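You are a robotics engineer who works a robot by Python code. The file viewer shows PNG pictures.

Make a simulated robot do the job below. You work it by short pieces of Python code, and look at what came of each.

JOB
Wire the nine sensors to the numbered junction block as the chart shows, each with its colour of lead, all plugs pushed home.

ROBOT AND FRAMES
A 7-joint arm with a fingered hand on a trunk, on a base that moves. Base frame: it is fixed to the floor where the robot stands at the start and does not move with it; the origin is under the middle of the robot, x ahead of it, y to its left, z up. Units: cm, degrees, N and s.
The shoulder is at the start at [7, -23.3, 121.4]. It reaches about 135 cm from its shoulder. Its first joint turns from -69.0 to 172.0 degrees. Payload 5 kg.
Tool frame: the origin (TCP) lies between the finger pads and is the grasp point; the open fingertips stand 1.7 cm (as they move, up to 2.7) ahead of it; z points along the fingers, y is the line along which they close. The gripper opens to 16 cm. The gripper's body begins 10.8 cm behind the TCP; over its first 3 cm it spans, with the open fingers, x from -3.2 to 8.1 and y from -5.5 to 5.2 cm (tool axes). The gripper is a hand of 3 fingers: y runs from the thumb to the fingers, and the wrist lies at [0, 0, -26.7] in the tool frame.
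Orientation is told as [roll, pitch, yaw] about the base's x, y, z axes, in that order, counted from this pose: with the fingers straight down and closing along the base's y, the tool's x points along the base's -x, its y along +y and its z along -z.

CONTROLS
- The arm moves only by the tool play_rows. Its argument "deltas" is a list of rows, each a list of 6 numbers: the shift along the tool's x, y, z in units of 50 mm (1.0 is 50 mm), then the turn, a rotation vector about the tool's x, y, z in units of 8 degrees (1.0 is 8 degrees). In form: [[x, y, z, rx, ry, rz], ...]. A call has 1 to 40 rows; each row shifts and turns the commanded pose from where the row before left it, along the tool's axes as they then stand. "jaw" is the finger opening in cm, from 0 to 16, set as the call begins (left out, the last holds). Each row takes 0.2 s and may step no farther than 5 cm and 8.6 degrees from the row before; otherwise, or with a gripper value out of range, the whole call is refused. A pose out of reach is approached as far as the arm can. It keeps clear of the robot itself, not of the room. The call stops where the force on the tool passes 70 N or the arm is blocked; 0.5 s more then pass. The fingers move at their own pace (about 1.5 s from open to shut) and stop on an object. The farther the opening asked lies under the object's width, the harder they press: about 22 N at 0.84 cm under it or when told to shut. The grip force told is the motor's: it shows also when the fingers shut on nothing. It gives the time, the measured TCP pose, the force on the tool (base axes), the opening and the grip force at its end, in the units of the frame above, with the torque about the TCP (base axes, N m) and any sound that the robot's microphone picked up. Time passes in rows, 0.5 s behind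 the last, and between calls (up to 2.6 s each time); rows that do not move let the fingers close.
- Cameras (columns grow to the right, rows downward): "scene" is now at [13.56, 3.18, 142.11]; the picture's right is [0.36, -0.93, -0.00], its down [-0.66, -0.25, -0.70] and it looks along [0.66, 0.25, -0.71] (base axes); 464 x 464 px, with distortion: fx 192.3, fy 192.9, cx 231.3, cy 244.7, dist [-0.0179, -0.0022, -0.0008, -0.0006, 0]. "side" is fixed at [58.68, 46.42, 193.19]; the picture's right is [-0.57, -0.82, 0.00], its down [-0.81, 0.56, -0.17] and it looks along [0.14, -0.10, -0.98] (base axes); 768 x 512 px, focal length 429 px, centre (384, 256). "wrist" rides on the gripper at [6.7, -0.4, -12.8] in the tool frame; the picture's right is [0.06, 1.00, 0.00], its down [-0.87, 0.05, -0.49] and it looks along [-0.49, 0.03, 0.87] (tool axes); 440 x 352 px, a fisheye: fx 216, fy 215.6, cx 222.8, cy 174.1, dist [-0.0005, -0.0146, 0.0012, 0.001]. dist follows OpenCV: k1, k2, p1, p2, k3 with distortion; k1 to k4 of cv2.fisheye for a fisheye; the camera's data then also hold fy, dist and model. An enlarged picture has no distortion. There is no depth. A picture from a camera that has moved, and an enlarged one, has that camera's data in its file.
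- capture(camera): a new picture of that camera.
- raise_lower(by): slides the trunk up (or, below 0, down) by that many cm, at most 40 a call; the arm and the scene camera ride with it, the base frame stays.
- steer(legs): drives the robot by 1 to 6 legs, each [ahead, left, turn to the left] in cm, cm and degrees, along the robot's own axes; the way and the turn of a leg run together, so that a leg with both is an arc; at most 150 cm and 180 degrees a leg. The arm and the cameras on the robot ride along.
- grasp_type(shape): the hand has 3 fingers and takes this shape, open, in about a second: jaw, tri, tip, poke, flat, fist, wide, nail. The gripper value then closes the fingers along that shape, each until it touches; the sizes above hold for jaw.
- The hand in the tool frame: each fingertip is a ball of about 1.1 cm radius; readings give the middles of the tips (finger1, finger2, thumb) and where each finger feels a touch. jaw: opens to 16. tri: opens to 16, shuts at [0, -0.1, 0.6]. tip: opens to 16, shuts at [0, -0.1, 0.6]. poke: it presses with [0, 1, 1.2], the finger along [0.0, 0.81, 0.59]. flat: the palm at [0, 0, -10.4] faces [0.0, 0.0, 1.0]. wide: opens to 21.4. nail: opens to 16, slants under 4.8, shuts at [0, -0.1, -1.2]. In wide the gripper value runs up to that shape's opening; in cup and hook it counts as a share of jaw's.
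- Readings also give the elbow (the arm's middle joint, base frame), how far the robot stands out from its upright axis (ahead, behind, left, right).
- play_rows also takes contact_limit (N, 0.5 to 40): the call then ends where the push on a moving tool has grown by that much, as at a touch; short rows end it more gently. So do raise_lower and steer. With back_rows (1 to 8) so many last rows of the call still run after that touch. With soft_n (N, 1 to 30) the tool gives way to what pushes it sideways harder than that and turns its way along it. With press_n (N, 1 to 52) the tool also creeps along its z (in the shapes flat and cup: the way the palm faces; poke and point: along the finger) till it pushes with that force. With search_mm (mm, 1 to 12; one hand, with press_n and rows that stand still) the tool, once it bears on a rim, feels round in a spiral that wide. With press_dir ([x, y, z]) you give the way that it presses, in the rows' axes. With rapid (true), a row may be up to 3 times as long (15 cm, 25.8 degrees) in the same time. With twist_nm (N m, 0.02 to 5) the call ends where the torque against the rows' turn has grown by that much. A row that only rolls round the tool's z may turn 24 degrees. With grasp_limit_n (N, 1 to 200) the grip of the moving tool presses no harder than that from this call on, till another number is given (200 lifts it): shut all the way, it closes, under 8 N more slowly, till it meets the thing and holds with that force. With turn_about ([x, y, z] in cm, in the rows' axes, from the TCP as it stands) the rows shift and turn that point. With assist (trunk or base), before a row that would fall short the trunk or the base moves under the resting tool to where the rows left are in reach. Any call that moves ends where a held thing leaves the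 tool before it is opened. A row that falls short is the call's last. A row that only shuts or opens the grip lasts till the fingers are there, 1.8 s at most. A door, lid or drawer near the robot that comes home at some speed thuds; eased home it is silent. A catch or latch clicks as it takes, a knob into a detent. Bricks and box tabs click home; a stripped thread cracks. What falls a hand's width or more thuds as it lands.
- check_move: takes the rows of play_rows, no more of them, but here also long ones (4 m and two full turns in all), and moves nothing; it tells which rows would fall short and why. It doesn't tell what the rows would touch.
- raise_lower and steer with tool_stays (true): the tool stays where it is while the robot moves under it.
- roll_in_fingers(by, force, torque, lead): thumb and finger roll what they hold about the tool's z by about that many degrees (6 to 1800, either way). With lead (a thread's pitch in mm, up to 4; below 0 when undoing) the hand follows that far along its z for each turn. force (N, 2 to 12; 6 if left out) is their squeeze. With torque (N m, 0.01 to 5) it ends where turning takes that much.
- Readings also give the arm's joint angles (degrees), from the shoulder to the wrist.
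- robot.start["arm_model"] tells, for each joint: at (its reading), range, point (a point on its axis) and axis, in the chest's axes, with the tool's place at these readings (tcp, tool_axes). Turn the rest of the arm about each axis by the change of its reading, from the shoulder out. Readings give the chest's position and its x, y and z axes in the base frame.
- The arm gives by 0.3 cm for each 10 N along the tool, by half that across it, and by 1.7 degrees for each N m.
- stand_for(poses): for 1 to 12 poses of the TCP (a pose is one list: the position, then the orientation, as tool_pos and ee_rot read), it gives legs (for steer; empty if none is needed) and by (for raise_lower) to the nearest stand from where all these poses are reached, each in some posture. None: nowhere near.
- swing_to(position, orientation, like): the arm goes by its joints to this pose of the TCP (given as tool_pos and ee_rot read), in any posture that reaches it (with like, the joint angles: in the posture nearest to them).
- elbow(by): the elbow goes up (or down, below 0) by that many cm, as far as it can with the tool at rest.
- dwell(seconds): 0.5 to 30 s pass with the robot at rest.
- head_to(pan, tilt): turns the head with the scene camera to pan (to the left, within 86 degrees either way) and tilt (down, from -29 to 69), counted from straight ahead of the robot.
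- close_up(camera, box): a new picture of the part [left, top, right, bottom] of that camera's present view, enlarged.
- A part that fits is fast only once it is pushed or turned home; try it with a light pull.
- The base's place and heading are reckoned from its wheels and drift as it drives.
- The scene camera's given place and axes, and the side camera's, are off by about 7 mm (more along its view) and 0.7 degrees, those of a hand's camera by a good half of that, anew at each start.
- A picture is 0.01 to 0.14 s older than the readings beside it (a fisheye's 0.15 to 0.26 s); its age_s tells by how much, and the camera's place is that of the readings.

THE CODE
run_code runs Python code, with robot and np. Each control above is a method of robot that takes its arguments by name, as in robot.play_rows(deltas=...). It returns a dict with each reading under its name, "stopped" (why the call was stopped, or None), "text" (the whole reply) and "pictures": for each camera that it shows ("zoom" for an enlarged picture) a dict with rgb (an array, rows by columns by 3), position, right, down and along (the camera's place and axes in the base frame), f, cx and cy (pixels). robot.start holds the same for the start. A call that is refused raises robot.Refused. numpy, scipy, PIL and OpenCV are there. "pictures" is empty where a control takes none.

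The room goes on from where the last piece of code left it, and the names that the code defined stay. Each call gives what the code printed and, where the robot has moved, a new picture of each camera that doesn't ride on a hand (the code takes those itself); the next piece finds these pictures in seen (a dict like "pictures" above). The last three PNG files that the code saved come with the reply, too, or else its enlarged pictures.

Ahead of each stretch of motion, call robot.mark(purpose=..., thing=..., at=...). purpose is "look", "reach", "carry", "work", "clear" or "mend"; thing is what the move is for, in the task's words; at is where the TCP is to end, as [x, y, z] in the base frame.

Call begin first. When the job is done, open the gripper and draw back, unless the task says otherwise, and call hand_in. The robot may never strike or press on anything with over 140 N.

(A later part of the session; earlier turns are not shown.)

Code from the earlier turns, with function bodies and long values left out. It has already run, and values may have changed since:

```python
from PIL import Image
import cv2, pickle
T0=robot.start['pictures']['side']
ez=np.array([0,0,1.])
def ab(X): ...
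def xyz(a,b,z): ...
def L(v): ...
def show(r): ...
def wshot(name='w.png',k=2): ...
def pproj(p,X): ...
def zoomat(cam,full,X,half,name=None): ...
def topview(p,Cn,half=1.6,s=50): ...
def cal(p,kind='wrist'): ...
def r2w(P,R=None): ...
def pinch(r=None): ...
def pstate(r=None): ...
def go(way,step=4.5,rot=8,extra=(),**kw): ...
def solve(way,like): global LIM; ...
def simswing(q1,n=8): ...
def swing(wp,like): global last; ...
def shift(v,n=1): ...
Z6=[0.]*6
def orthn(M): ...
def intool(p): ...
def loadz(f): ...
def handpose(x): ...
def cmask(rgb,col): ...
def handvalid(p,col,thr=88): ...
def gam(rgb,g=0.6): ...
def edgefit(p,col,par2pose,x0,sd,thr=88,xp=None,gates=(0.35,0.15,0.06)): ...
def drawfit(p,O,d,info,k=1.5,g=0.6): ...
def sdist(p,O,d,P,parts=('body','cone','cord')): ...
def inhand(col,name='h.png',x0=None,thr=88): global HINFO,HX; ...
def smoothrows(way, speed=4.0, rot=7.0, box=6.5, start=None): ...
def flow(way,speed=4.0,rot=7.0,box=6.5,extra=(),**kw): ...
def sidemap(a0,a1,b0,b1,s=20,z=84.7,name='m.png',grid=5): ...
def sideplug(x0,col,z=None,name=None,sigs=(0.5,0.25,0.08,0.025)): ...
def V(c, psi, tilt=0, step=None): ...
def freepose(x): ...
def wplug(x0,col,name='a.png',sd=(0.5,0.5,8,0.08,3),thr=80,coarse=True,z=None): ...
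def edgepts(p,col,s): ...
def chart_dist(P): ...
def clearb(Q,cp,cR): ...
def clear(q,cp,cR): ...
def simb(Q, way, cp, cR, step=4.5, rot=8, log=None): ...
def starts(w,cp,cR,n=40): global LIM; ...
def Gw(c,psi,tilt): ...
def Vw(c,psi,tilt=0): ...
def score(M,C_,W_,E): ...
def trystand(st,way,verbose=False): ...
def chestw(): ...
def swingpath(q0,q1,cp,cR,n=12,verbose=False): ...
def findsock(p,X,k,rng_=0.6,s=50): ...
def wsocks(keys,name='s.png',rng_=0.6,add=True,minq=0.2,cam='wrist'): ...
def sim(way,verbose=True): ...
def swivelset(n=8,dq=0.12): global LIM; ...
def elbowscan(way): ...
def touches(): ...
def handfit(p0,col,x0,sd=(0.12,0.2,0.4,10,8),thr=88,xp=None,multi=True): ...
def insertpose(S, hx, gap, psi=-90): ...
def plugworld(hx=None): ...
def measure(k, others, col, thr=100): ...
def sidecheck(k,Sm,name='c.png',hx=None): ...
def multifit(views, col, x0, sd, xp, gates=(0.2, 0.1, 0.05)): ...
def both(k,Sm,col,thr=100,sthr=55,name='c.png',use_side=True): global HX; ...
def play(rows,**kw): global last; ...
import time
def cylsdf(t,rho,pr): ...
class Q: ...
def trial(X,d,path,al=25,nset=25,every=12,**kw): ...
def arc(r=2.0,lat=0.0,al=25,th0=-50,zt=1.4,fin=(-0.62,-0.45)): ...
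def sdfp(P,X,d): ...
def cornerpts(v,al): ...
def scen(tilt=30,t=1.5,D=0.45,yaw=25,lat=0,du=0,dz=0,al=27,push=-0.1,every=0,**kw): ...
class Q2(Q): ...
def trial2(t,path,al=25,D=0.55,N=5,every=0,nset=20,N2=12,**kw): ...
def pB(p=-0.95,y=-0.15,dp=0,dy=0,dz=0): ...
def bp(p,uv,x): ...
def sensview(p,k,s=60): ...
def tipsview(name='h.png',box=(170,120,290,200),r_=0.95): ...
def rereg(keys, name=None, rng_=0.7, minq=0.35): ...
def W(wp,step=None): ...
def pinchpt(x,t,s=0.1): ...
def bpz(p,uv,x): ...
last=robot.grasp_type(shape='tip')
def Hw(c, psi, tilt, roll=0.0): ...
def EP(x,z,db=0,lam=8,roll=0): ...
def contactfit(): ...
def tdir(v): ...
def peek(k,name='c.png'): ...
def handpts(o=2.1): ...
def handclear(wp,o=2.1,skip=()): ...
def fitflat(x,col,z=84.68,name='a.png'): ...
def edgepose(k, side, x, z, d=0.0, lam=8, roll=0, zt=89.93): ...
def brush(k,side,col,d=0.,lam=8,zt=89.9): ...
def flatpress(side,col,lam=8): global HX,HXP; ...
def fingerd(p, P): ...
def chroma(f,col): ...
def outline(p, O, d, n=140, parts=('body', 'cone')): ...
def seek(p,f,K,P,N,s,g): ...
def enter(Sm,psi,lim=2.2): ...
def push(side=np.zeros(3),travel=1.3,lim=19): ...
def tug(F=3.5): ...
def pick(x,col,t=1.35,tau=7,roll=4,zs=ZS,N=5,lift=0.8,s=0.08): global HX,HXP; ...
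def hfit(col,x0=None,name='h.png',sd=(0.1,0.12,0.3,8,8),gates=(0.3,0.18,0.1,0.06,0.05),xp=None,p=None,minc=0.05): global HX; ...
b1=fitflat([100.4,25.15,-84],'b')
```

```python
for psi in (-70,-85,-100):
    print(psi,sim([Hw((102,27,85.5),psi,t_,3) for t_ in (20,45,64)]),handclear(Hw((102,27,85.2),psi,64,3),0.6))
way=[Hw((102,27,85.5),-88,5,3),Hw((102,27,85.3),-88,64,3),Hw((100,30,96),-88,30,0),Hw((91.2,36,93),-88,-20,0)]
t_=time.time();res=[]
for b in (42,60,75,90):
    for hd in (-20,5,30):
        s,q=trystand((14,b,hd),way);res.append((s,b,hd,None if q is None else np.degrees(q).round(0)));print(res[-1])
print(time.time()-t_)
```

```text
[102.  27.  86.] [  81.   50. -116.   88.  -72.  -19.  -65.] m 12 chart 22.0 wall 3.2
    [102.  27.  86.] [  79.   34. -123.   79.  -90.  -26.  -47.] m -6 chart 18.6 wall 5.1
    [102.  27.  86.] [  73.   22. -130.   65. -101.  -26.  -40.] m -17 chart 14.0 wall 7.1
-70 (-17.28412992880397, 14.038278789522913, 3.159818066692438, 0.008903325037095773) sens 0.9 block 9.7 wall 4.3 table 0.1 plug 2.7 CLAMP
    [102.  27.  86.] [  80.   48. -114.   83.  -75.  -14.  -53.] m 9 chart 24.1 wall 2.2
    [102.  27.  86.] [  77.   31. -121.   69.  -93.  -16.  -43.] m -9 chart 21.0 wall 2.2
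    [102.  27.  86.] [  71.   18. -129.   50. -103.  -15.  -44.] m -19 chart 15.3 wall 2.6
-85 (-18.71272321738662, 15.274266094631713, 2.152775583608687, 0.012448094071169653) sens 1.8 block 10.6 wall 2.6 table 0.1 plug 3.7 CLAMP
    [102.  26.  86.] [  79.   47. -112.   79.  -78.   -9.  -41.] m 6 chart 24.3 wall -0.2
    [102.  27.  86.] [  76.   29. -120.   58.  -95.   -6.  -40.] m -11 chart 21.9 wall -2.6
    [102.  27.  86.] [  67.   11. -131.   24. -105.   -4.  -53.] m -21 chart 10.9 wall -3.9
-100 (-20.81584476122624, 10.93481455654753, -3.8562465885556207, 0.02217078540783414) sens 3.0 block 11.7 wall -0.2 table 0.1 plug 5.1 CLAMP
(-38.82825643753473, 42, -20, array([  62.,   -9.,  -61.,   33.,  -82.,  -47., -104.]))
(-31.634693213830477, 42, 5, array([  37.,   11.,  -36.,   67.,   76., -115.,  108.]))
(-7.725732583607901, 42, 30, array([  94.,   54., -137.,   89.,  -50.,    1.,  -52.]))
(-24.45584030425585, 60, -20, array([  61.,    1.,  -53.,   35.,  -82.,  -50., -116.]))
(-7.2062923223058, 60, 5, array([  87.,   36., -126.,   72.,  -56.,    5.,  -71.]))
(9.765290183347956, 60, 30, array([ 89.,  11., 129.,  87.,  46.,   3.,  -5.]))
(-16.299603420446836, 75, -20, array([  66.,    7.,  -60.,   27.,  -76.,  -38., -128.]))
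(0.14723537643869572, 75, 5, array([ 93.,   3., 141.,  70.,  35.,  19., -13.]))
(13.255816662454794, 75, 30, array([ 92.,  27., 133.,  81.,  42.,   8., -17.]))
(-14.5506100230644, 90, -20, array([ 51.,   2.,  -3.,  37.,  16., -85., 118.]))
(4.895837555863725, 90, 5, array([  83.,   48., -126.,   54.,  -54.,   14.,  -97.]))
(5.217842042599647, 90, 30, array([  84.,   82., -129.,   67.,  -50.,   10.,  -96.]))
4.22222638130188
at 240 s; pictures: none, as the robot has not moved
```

```python
way=[Hw((102,27,85.5),-85,5,3),Hw((102,27,85.3),-85,62,3),Hw((100,30,96),-85,30,0),Hw((91.2,36,93),-85,-15,0)]
elbowscan(way)
for zc in (140,128,116):
    for st in ((14,42,27),(14,55,27),(14,55,45)):
        s,q=trystand((*st,zc),way);print(zc,st,round(s,1),None if q is None else np.degrees(q).round(0))
```

```text
  dz -11.4 [ 52.  58. -69.  86. -80. -22. -68.] m -34 chart 10.4 wall -1.0
  dz -9.9 [ 56.  59. -74.  86. -78. -20. -67.] m -32 chart 11.2 wall -0.6
  dz -8.5 [ 59.  59. -79.  87. -76. -18. -66.] m -30 chart 12.1 wall -0.2
  dz -7.1 [ 62.  60. -84.  87. -74. -17. -65.] m -27 chart 13.0 wall 0.2
  dz -5.6 [ 66.  60. -90.  87. -72. -15. -64.] m -25 chart 13.9 wall 0.7
  dz -4.2 [ 69.  60. -95.  88. -70. -13. -63.] m -23 chart 14.7 wall 1.1
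  dz -2.8 [  73.   59. -100.   88.  -68.  -12.  -62.] m -22 chart 15.2 wall 1.5
  dz -1.4 [  76.   59. -105.   88.  -66.  -10.  -61.] m -20 chart 15.5 wall 1.8
  dz 0.0 [  79.   58. -111.   89.  -64.   -9.  -60.] m -18 chart 15.5 wall 2.2
  dz 1.4 [  82.   58. -116.   89.  -62.   -7.  -59.] m -16 chart 15.5 wall 2.5
  dz 2.9 [  86.   57. -121.   89.  -59.   -5.  -58.] m -14 chart 15.5 wall 2.7
  dz 4.3 [  89.   56. -126.   90.  -57.   -4.  -56.] m -11 chart 15.5 wall 3.0
  dz 5.8 [  91.   54. -131.   90.  -54.   -2.  -55.] m -9 chart 15.5 wall 3.2
  dz 7.3 [  94.   53. -136.   90.  -51.   -1.  -53.] m -7 chart 15.5 wall 3.5
  dz 8.8 [  97.   51. -141.   91.  -48.    1.  -51.] m -6 chart 15.5 wall 3.7
  dz 10.2 [  99.   49. -146.   91.  -45.    2.  -50.] m -11 chart 15.5 wall 3.9
140 (14, 42, 27) -2.6 [108.  -0. 143.  97.  31.  14.  -7.]
140 (14, 55, 27) 4.3 [108.   9. 139.  96.  32.  13. -17.]
140 (14, 55, 45) -11.9 [ 118.   97. -136.   97.  -75.  -10.  -74.]
128 (14, 42, 27) -10.4 [ 121.   52. -147.  100.  -61.   11.  -51.]
128 (14, 55, 27) -9.1 [ 124.   65. -147.   98.  -67.    7.  -64.]
128 (14, 55, 45) 17.9 [119.  24. 120. 106.  37.  15. -25.]
116 (14, 42, 27) -12.9 [ 130.   53. -145.  101.  -70.   16.  -53.]
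116 (14, 55, 27) 2.3 [135.  12. 143. 105.  15.  30. -29.]
116 (14, 55, 45) 15.9 [132.  20. 116. 109.  33.  25. -28.]
at 240 s; pictures: none, as the robot has not moved
```

```python
def shut(N=7,dz=0.1):
    r=play(shift(-dz*ez,1)+[Z6]*3,jaw=0,grasp_limit_n=N);print('shut',r['opening'],r['grip_force'],r['fingertips'],r['ft_force'],pstate())
c=pinchpt(b1,1.3,0.25)
go([W(Hw((*c,85.85),b1[2],6,3),0.4),W(Hw((*c,85.0),b1[2],6,3),0.2)],contact_limit=2.5);touches()
z0=pinch()[0][2]
if z0<85.6:
    shut()
    way=[Hw((101.0,27.5,z0+0.2),-75,6,3),Hw((101.2,31,z0+0.2),-35,7,3),Hw((100.9,35.5,z0+0.2),15,7,3),Hw((100.5,36.2,z0+0.15),0,7,3)]
    print(sim(way));print([handclear(w_,0.5) for w_ in way])
    r=play(shift(0.3*ez,1));touches();contactfit();hfit('b',x0=[-0.65,0.2,1.3,7,-3])
```

```text
t 241.8 stopped: stopped in row 6: the force on the tool changed by as much as was asked; the commanded pose now lies on the row's line, as far along as the tool got
  tool_pos [80.91, 65.22, 86.06] | ee_rot [2.4, 5.8, 148.5] | ft_force [0.0, -1.2, 1.4] | torque [-0.01, -0.02, 0.04] | opening 2.14 | grip_force 0.0 | fingertips [[1.58, 2.09, 0.56], [-1.46, 2.08, 0.64], [-0.01, -2.27, 0.47]] | joint angles [79.3, 57.6, -111.5, 89.2, -64.1, -9.8, -64.0] | elbow [73.68, 32.23, 144.45]
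  * touch [None, None, [-0.7, -2.45, 1.88]]
  * joints allow a turn about the tool's z of [240.0, -110.0]
  * stopped in row 6 the force on the tool changed by as much as was asked; the commanded pose now lies on the row's line, as far along as the tool got
   pinch ab [100.91  26.66  85.46] psi -80.7 tilt 6.3 roll -2.9 elbow ab [ 81.  -1. 144.] chart 23.4 wall 3.6
   touch [None, None, array([102.92,  27.78,  84.02])] tips [array([100.35,  23.54,  85.75]), array([98.69, 26.06, 85.36]), array([103.12,  27.26,  85.5 ])]
shut 0.65 5.4 [[1.48, 1.07, 0.64], [-1.49, 1.37, 0.63], [-0.04, -1.46, 0.38]] [1.3, -0.4, 0.9] pinch ab [100.91  26.6   85.41] psi -80.7 tilt 6.2 roll -2.8
    [101.  27.  86.] [  80.   57. -112.   89.  -63.  -10.  -69.] m 21 chart 23.4 wall 3.6
    [102.  31.  86.] [  83.   55. -117.   92.  -58.  -12. -105.] m 21 chart 22.0 wall 4.0
    [101.  36.  86.] [  86.   53. -123.   93.  -50.  -10. -152.] m 20 chart 21.2 wall 5.6
    [101.  36.  86.] [  85.   52. -121.   93.  -53.  -12. -136.] m 25 chart 20.8 wall 6.4
(19.646846782994622, 20.763221253644158, 3.64823342455945, 0.0011684887645988695)
['sens 1.7 block 10.7 wall 4.1 table 0.6 plug 4.3 CLAMP', 'sens 4.4 block 13.4 wall 2.5 table 0.6 plug 5.9 CLAMP', 'sens 2.8 block 12.3 wall 4.5 table 0.6 plug 7.8 CLAMP', 'sens 3.7 block 13.5 wall 4.2 table 0.6 plug 7.7 CLAMP']
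   touch [array([100.9 ,  24.62,  84.87]), array([100.  ,  26.53,  85.21]), array([101.28,  26.64,  85.38])] tips [array([101.19,  24.13,  85.9 ]), array([99.15, 26.41, 85.51]), array([102.23,  26.78,  85.8 ])]
   contacts: r 0.91 1.06 delta 21 centre [-0.85  0.    1.12] off [-0.06  0.07  0.62] dir [0.9  0.42 0.1 ] tipdist 3.13
hfit [-0.66  0.24  1.1   9.45  0.38] tip [0.88 0.86 1.52] n 94 front 3 rms 0.005 bias -0.001 sd [0.09 0.03 0.05 2.39 0.84]
at 244 s; pictures: scene, side, h.png
```

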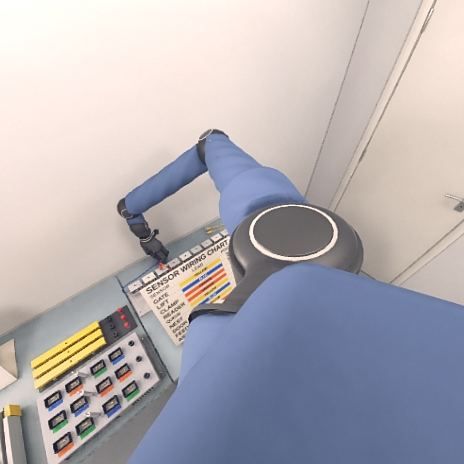

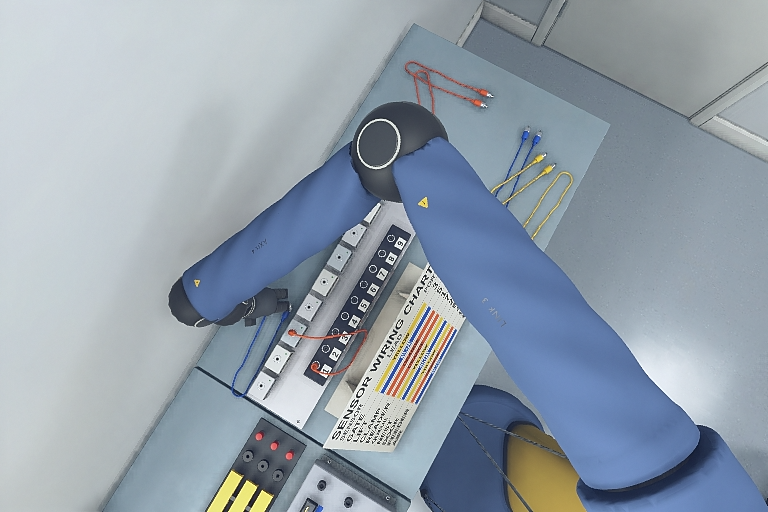

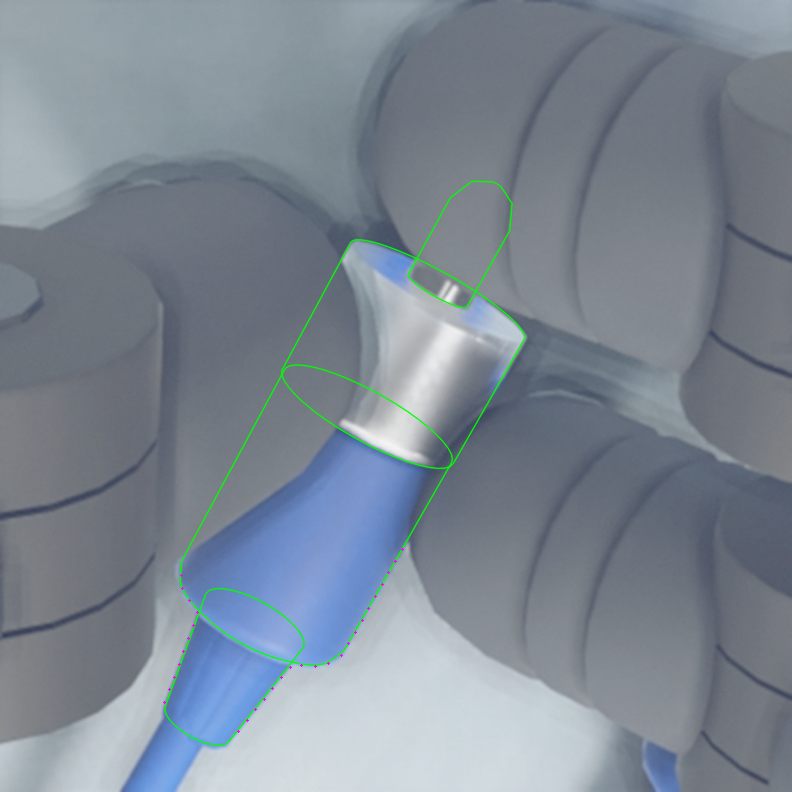

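```python
robot.mark(purpose='carry',thing='blue plug to behind LIFT',at=L(W(way[-1])[0]))
flow([W(w,s) for w,s in zip(way,(1.5,1.5,1.5,1.0))],rot=8,box=2)
touches();contactfit();hfit('b');wshot('w0.png')
```

```text
rows 16
t 247.5 stopped: None
  tool_pos [76.78, 74.66, 86.37] | ee_rot [2.7, 6.4, -131.0] | ft_force [-0.7, 0.2, 0.4] | torque [0.0, -0.03, -0.02] | opening 0.51 | grip_force 4.6 | fingertips [[1.57, 1.05, 0.61], [-1.44, 1.35, 0.59], [0.02, -1.37, 0.43]] | joint angles [85.4, 52.2, -120.7, 93.7, -53.1, -11.7, -136.1] | elbow [74.0, 37.81, 146.57]
  * touch [[0.82, 0.78, 1.3], [-1.18, 0.64, 0.9], [-0.54, -0.64, 0.83]]
  * joints allow a turn about the tool's z of [320.0, -40.0]
   pinch ab [100.81  36.16  85.76] psi -0.2 tilt 7.0 roll -2.9 elbow ab [ 83.   4. 147.] chart 20.9 wall 6.5
   touch [array([102.66,  35.98,  85.21]), array([100.74,  35.3 ,  85.38]), array([100.8 ,  36.73,  85.46])] tips [array([103.37,  36.04,  85.99]), array([100.75,  34.54,  85.69]), array([100.96,  37.62,  85.88])]
   contacts: r 0.82 1.00 delta 24 centre [-0.95 -0.05  1.15] off [-0.23  0.09  0.64] dir [0.83 0.45 0.34] tipdist 3.09
hfit [-0.69  0.22  1.07  8.97  1.35] tip [0.86 0.86 1.53] n 99 front 6 rms 0.004 bias -0.002 sd [0.09 0.03 0.05 2.06 0.76]
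at 247 s; pictures: scene, side, h.png, w0.png
```

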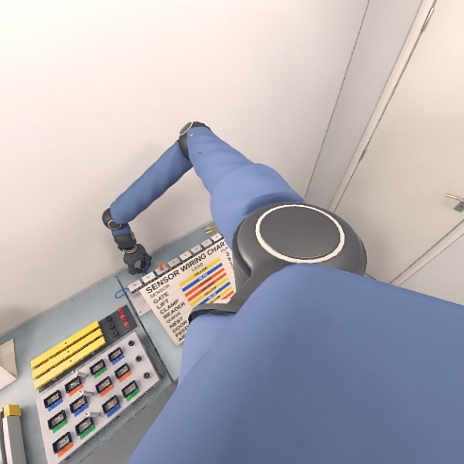

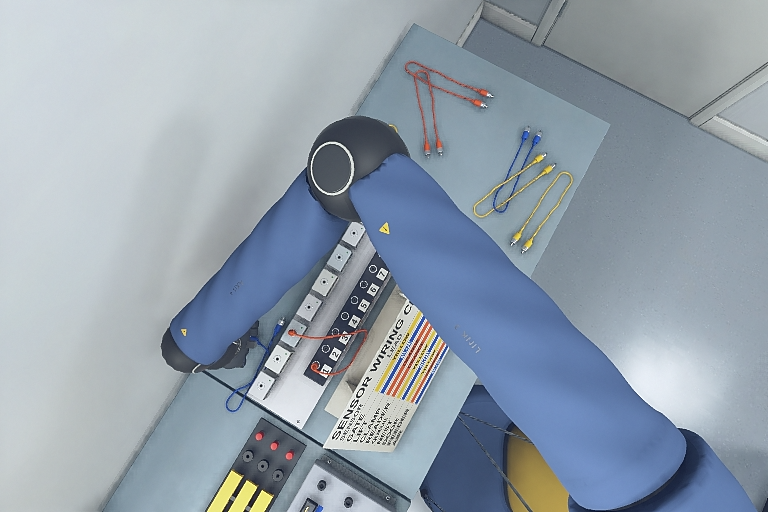

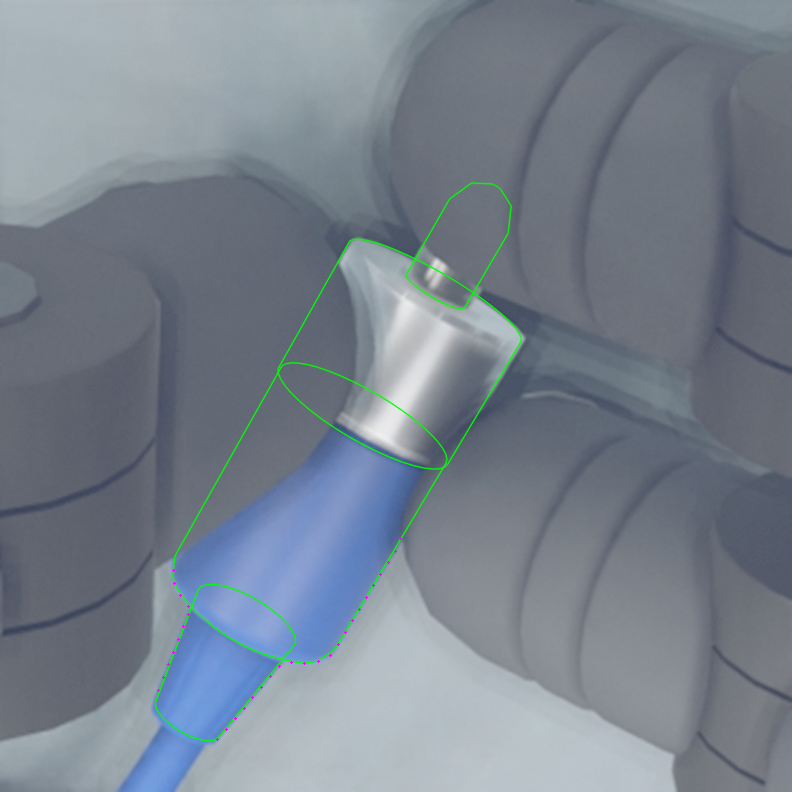

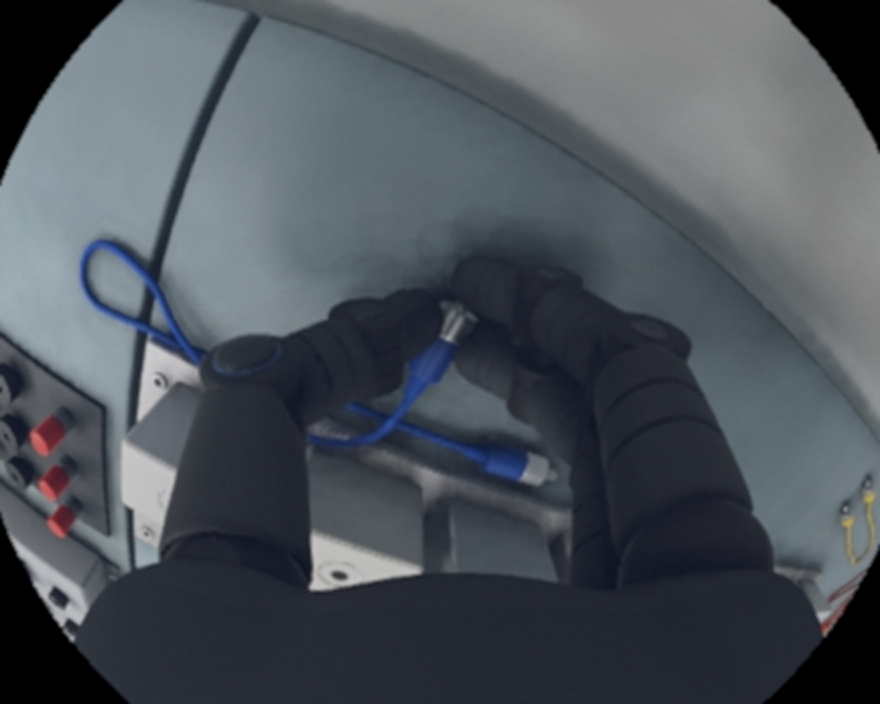

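```python
robot.mark(purpose='carry',thing='blue plug to the edge of LIFT, to swing it upright',at=L(W(edgepose('LIFT',0,1.5,2.3))[0]))
flow([W(Hw((100.6,36.2,91.5),0,6,2),2.0),W(Hw((98,36.2,93.0),0,0,1),1.8),W(edgepose('LIFT',0,1.6,2.4,lam=5),1.5)],rot=6,box=2,grasp_limit_n=7)
contactfit();hfit('b');rereg(['GATE','READER','P2','P3','P4','QUEUE'],name='s.png');print(pstate())
```

```text
rows 9
t 249.6 stopped: stopped in row 9: the held thing left the tool; the commanded pose is now the measured one
  tool_pos [72.18, 72.53, 93.07] | ee_rot [0.8, -3.8, -130.5] | ft_force [0.3, -0.2, -0.1] | torque [-0.03, -0.01, 0.01] | opening 0.02 | grip_force 7.1 | fingertips [[1.48, 0.65, 0.5], [-1.5, 0.79, 0.51], [0.04, -0.81, 0.4]] | joint angles [90.9, 52.8, -119.5, 97.8, -64.6, -1.3, -133.0] | elbow [74.28, 37.16, 150.31]
  * joints allow a turn about the tool's z of [310.0, -40.0]
  * stopped in row 9 the held thing left the tool; the commanded pose is now the measured one
   pinch ab [95.64 36.13 92.59] psi 0.1 tilt -3.1 roll -0.4 elbow ab [ 83.   3. 150.] chart 19.8 wall 7.1
no two contacts None
code129:13: RuntimeWarning: Mean of empty slice.
  print('hfit',x,'tip',O-0.9*d,'n',int(use.sum()),'front',int(front),'rms %.3f bias %.3f'%(np.sqrt((raw(r_.x)**2).mean()),r_.x[5]),'sd',np.sqrt(np.diag(np.linalg.pinv(r_.jac.T@r_.jac)))[:5])
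numpy/_core/_methods.py:144: RuntimeWarning: invalid value encountered in scalar divide
  ret = ret.dtype.type(ret / rcount)
hfit [-0.69  0.22  1.07  8.97  1.35] tip [0.86 0.86 1.53] n 0 front 0 rms nan bias 0.000 sd [0.1  0.12 0.3  8.   8.  ]
   GATE off [ 0.17 -0.05] q 0.60
   READER off [0.56 0.61] q 0.08
   P2 off [ 0.13 -0.09] q 0.77
   P3 off [ 0.13 -0.11] q 0.74
   P4 off [ 0.15 -0.11] q 0.52
   QUEUE off [0.41 0.33] q 0.01
rereg [-0.2  -0.03  0.02  0.05] px 0.4 T [-0.35  1.12  0.12]
pinch ab [95.44 36.19 92.59] psi 0.1 tilt -3.1 roll -0.4
at 251 s; pictures: scene, side, h.png, s.png
```

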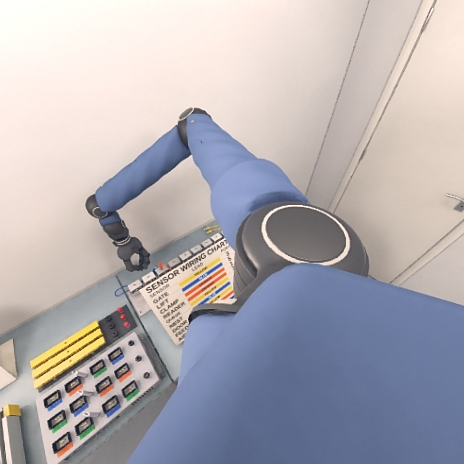

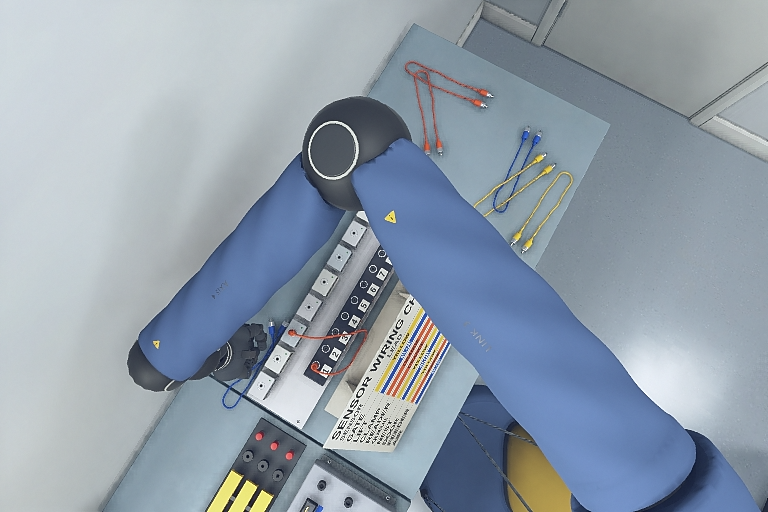

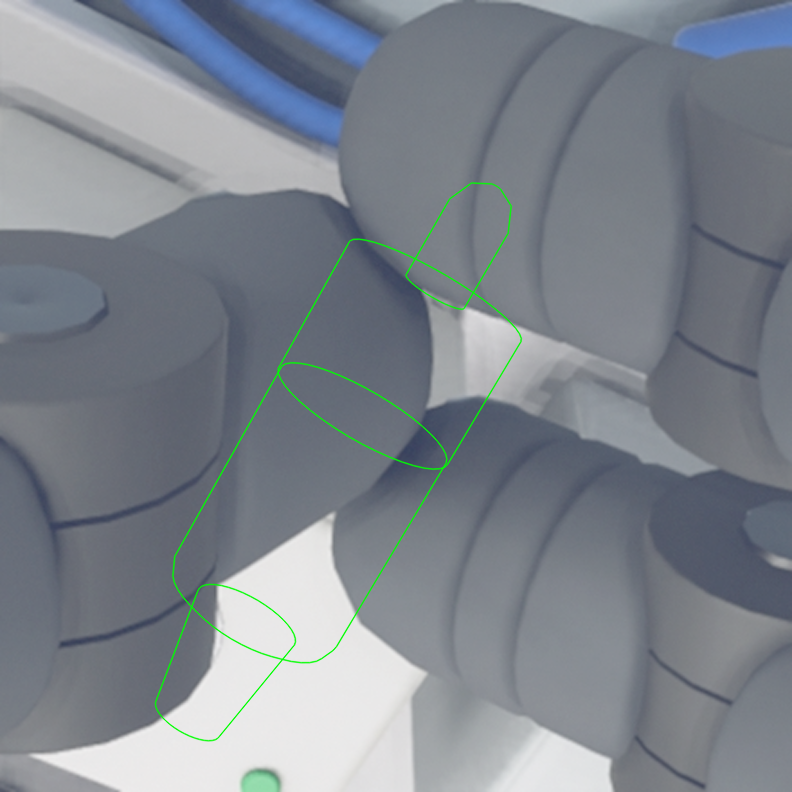

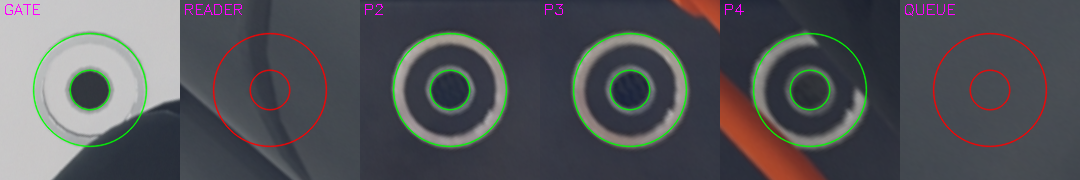

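```python
sidemap(80,112,15,75,20,84.5,'s0.png')
wshot('w0.png')
sc=cal(robot.capture(camera='scene')['pictures']['scene'],'scene');z=zoomat('scene',sc,xyz(97,40,85),40);Image.fromarray(z['rgb']).resize((900,900),Image.BICUBIC).save('c.png')
```

```text
at 251 s; pictures: s0.png, w0.png, c.png
```

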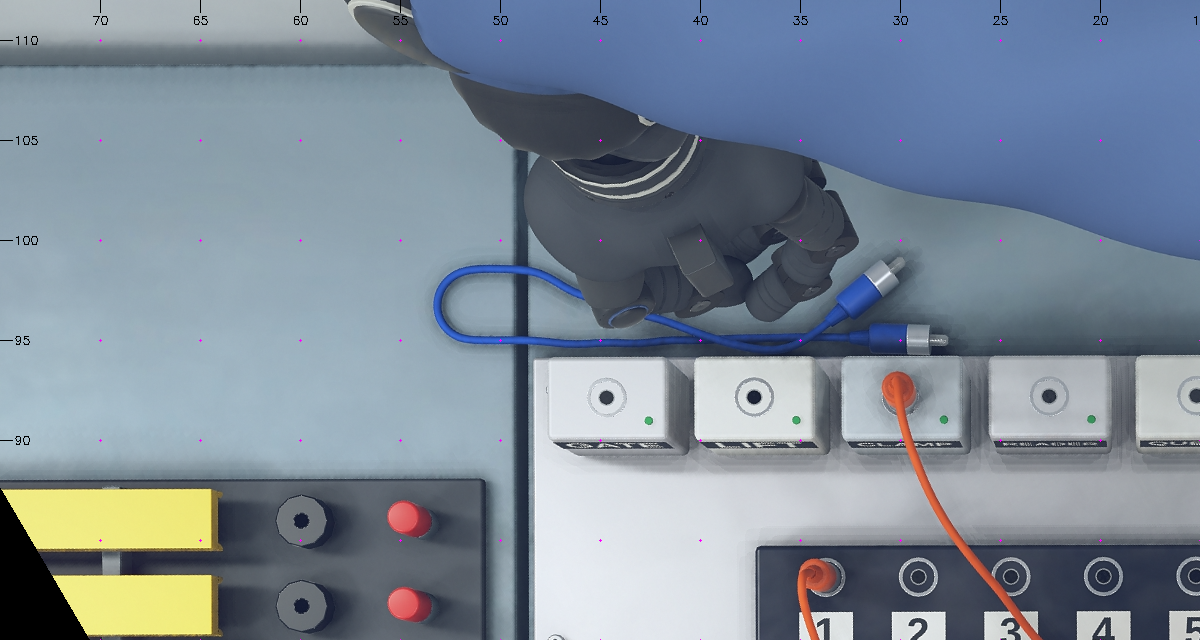

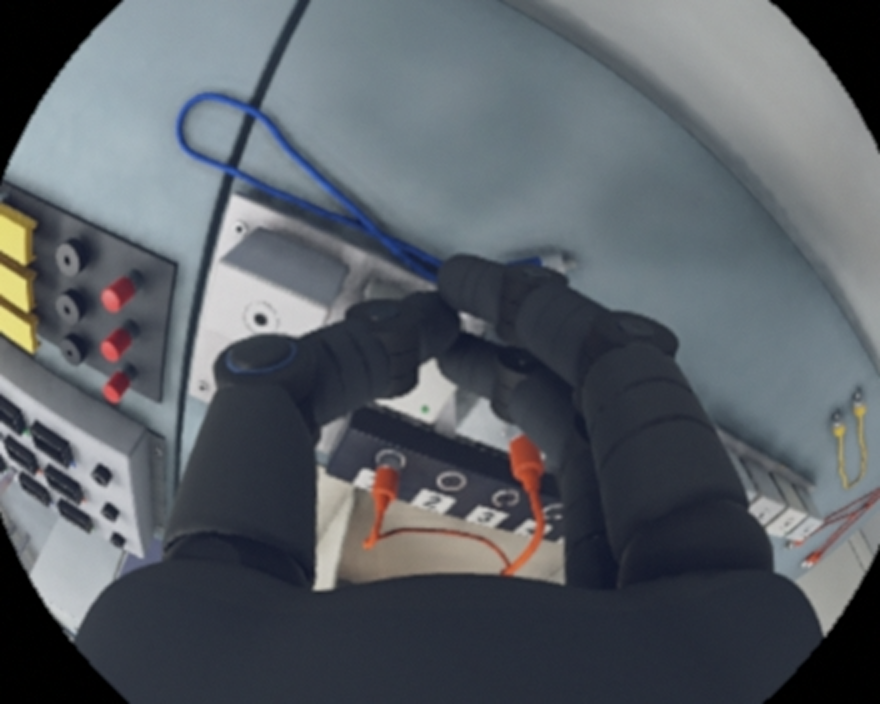

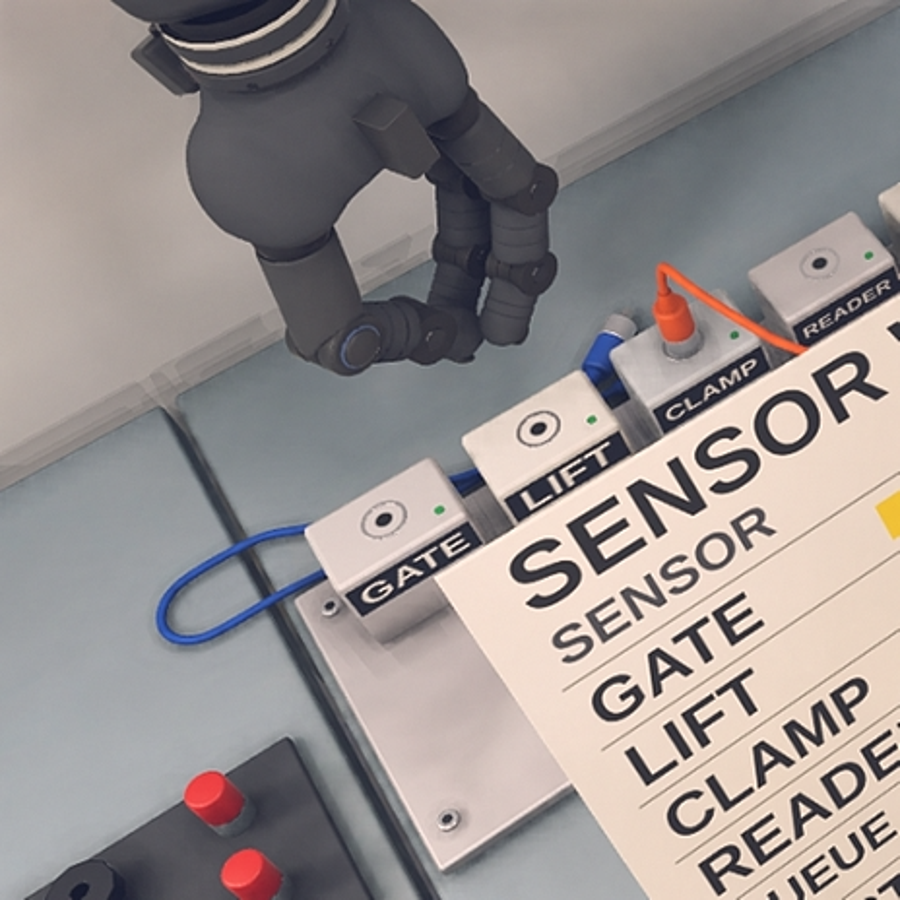

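```python
for pos in ((101,62),(104,58)):
    for psi in (-40,-25,-10,5,20):
        m=sim([Hw((*pos,90),psi,7,3),Hw((*pos,88),psi,40,3),Hw((*pos,85.2),psi,62,3)],False);print(pos,psi,np.round(m,1))
sim([Hw((101,62,90),-10,7,3),Hw((101,62,88),-10,40,3),Hw((101,62,85.2),-10,62,3)])
sc=cal(robot.capture(camera='scene')['pictures']['scene'],'scene');z=cal(zoomat('scene',sc,xyz(80,62,86),45),'scene');im=cv2.resize(z['rgb'],None,fx=2,fy=2,interpolation=cv2.INTER_CUBIC)
sdp=cal(T0,'side');cs=sdp['position']
for (a_,b_) in ((86.1,54.6),(86.0,60.0),(86.3,64.2),(81.8,64.2)):
    for h in (84,86,88,90,92):
        X=cs+(xyz(a_,b_,84.5)-cs)*(cs[2]-h)/(cs[2]-84.5);u=pproj(z,X)*2;cv2.circle(im,(int(u[0]),int(u[1])),2,(0,255,0),-1);cv2.putText(im,str(h),(int(u[0])+3,int(u[1])),0,0.35,(0,255,0),1)
Image.fromarray(im).save('c.png')
```

```text
(101, 62) -40 [-10.5  18.6   5.8   0. ]
(101, 62) -25 [-7.7 17.8  6.   0. ]
(101, 62) -10 [-2.4 14.3  6.1  0. ]
(101, 62) 5 [19.4  9.2  6.1  0. ]
(101, 62) 20 [1.2 4.5 6.1 0. ]
(104, 58) -40 [-8.8 18.1  2.8  0. ]
(104, 58) -25 [-5.6 16.3  3.   0. ]
(104, 58) -10 [ 2.5 12.5  3.1  0. ]
(104, 58) 5 [15.4  8.2  3.1  0. ]
(104, 58) 20 [1.3 5.2 3.1 0. ]
    [102.  62.  91.] [  86.   29. -115.   80.  -63.   -6. -115.] m 20 chart 20.3 wall 6.1
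    [101.  62.  89.] [  84.   21. -124.   89.  -68.  -43.  -91.] m 16 chart 19.5 wall 7.5
    [101.  62.  86.] [  76.   10. -130.   79.  -86.  -61.  -66.] m -2 chart 14.3 wall 13.8
at 251 s; pictures: c.png
```

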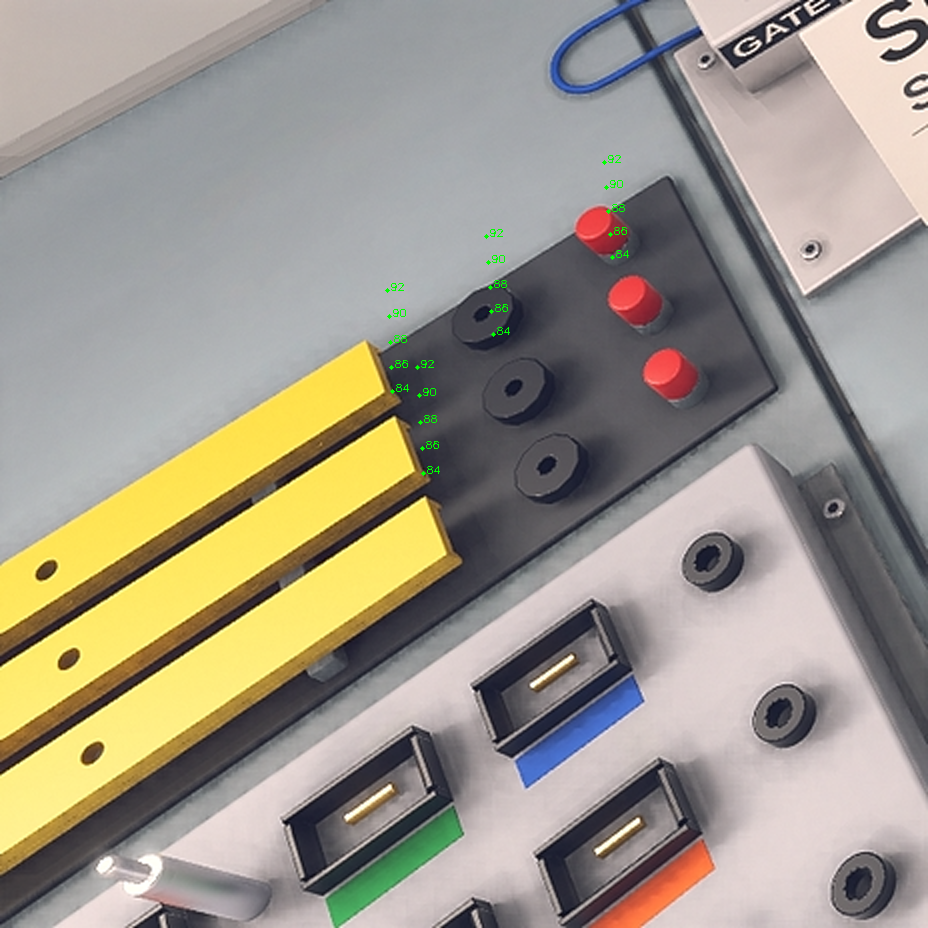

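```python
hk=lambda a,b,z:Hw((a,b,z),-24,5,6)
way=[Hw((97,46,92),-15,3,3),hk(97.5,53.1,88.2)];drag=[hk(100.5,65,85.35),hk(97.5,77,85.35),hk(92.8,85,85.35)]
print(sim(way+[hk(97.5,53.1,85.3)]+drag));print(handclear(hk(97.5,53.1,85.3),2.6),'|',handclear(drag[0],2.6))
robot.mark(purpose='mend',thing='blue lead: draw it by its loop out of the lane behind the sensors',at=L(W(drag[-1])[0]))
flow([W(w,s) for w,s in zip(way,(3,2.2))],jaw=2.4,box=2.5)
wshot('w0.png');touches()
w=cal(robot.capture(camera='wrist')['pictures']['wrist']);z=cal(zoomat('wrist',w,xyz(97,51.5,84.1),50));im=topview(z,xyz(97,51.5,84.15),5,60).copy()
P,R=r2w(*hk(97.5,53.1,85.3)) if False else hk(97.5,53.1,85.3)
for T,nl in zip(np.array(last['fingertips']),([0,-0.24,1.27],[0,-0.24,1.27],[0,-0.22,1.45])):
    for dx in (-0.67,0,0.67):
        q=ab(P+R@(T+nl+np.array([dx,0,0])));cv2.circle(im,(int(300-(q[1]-51.5)*60),int(300-(q[0]-97)*60)),4,(255,0,255),-1)
Image.fromarray(im.astype(np.uint8)).save('a.png')
```

```text
[98. 46. 93.] [  88.   46. -116.   96.  -63.   -7. -113.] m 20 chart 19.8 wall 7.4
    [98. 53. 89.] [  84.   39. -114.   91.  -60.  -11. -102.] m 23 chart 20.4 wall 8.7
    [98. 53. 86.] [  82.   39. -115.   89.  -58.  -11. -103.] m 26 chart 20.8 wall 9.0
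    [101.  65.  86.] [  81.   27. -113.   75.  -60.   -7. -103.] m 24 chart 22.3 wall 6.4
    [98. 77. 86.] [  80.   15. -112.   65.  -62.   -5. -100.] m 22 chart 24.0 wall 7.4
    [93. 85. 86.] [  79.    7. -111.   61.  -64.   -5.  -97.] m 20 chart 23.0 wall 10.9
(20.076999348292468, 19.782099039450447, 6.359888083596303, 0.004620772655035902)
sens 1.9 block 14.7 wall 6.1 table 0.2 plug 16.4 CLAMP | sens 12.9 block 25.7 wall 3.1 table 0.2 plug 28.4 P1
rows 10
t 253.2 stopped: None
  tool_pos [66.91, 88.38, 88.6] | ee_rot [-0.8, 5.8, -154.9] | ft_force [0.1, -0.7, -0.4] | torque [0.03, 0.0, 0.01] | opening 2.32 | grip_force 0.0 | fingertips [[1.52, 2.21, 0.58], [-1.55, 2.23, 0.57], [-0.02, -2.39, 0.48]] | joint angles [84.2, 39.9, -114.3, 91.6, -60.1, -11.1, -101.7] | elbow [72.01, 49.72, 144.85]
  * joints allow a turn about the tool's z of [280.0, -80.0]
   pinch ab [97.39 53.13 88.  ] psi -23.8 tilt 5.0 roll -5.8 elbow ab [ 86.  16. 145.] chart 20.8 wall 9.4
   touch [] tips [array([99.64, 50.83, 88.15]), array([96.59, 50.79, 87.85]), array([98.08, 55.42, 88.15])]
at 253 s; pictures: scene, side, w0.png, a.png
```

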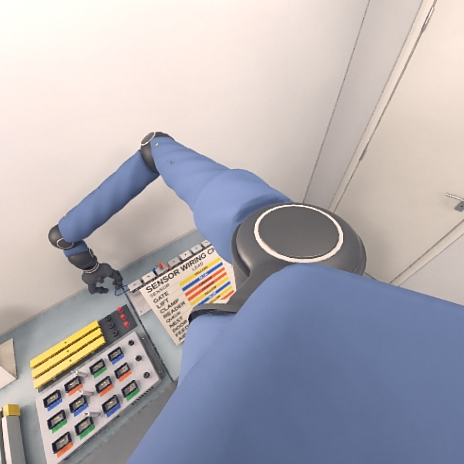

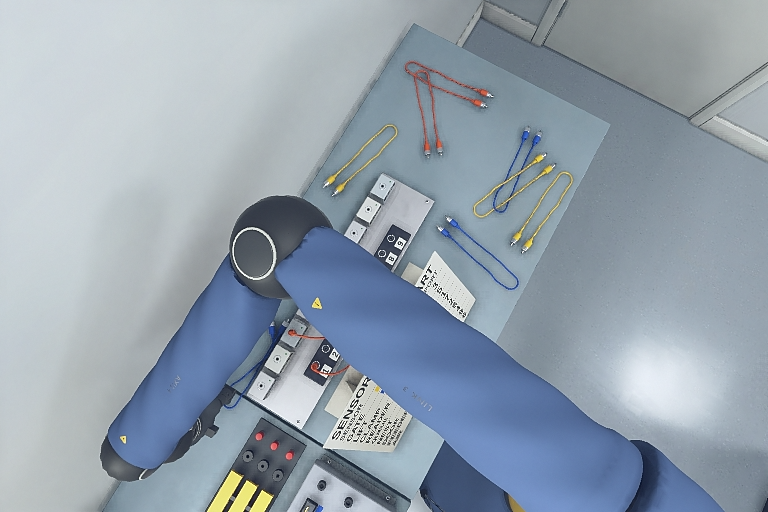

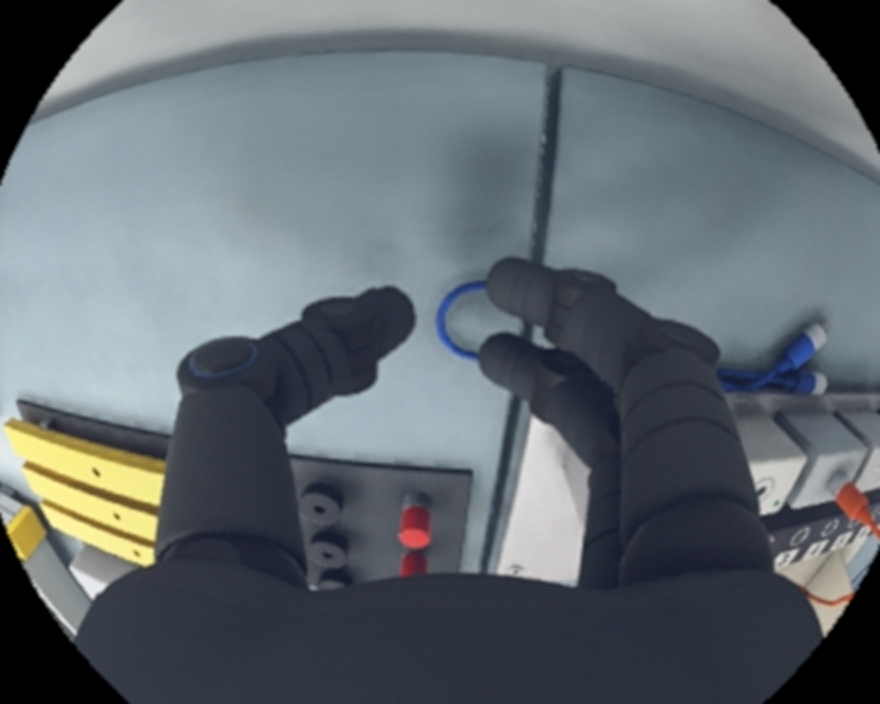

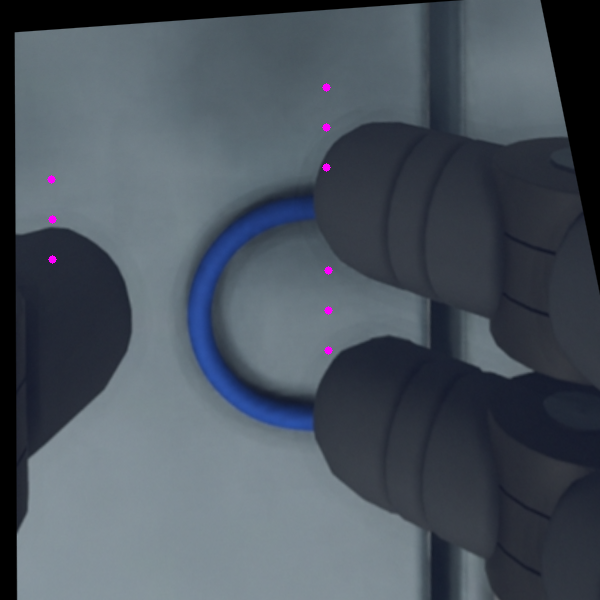

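```python
go([W(hk(97.5,53.3,86.1),1.2),W(hk(97.5,53.3,84.9),0.22)],contact_limit=1.8);touches()
z0=pinch()[0][2]
rows=smoothrows([W(hk(100.3,65,z0),2.2)],box=2);r=play(rows,press_n=2,press_dir=tdir(-ez));show(r);print(pstate());touches();wshot('w0.png')
```

```text
t 255.7 stopped: stopped in row 8: the force on the tool changed by as much as was asked; the commanded pose now lies on the row's line, as far along as the tool got
  tool_pos [66.91, 88.65, 86.19] | ee_rot [-0.8, 5.8, -154.9] | ft_force [0.1, 0.1, -0.1] | torque [0.0, 0.0, 0.01] | opening 2.34 | grip_force 0.1 | fingertips [[1.52, 2.21, 0.58], [-1.5, 2.37, 0.53], [-0.02, -2.39, 0.48]] | joint angles [82.3, 38.9, -114.5, 89.3, -58.5, -11.5, -102.8] | elbow [71.61, 50.21, 143.74]
  * joints allow a turn about the tool's z of [290.0, -80.0]
  * stopped in row 8 the force on the tool changed by as much as was asked; the commanded pose now lies on the row's line, as far along as the tool got
   pinch ab [97.5  53.37 85.59] psi -23.8 tilt 5.0 roll -5.8 elbow ab [ 86.  16. 144.] chart 20.8 wall 9.1
   touch [] tips [array([99.76, 51.07, 85.74]), array([96.75, 50.9 , 85.48]), array([98.19, 55.66, 85.74])]
t 257.6 stopped: None
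  tool_pos [64.59, 100.39, 86.09] | ee_rot [-1.1, 5.9, -155.4] | ft_force [0.7, -0.2, 1.7] | torque [-0.06, 0.04, 0.01] | opening 2.35 | grip_force 0.1 | fingertips [[1.52, 2.21, 0.58], [-1.5, 2.37, 0.53], [-0.02, -2.39, 0.48]] | joint angles [81.2, 27.5, -112.1, 76.2, -60.4, -7.5, -102.5] | elbow [66.9, 60.71, 142.14]
  * touch [None, [-2.06, 2.13, 1.93], None]
  * joints allow a turn about the tool's z of [290.0, -80.0]
pinch ab [100.34  65.01  85.49] psi -24.3 tilt 5.0 roll -6.2
   touch [None, array([99.15, 62.81, 83.92]), None] tips [array([102.57,  62.69,  85.63]), array([99.56, 62.54, 85.36]), array([101.04,  67.29,  85.66])]
at 258 s; pictures: scene, side, w0.png
```

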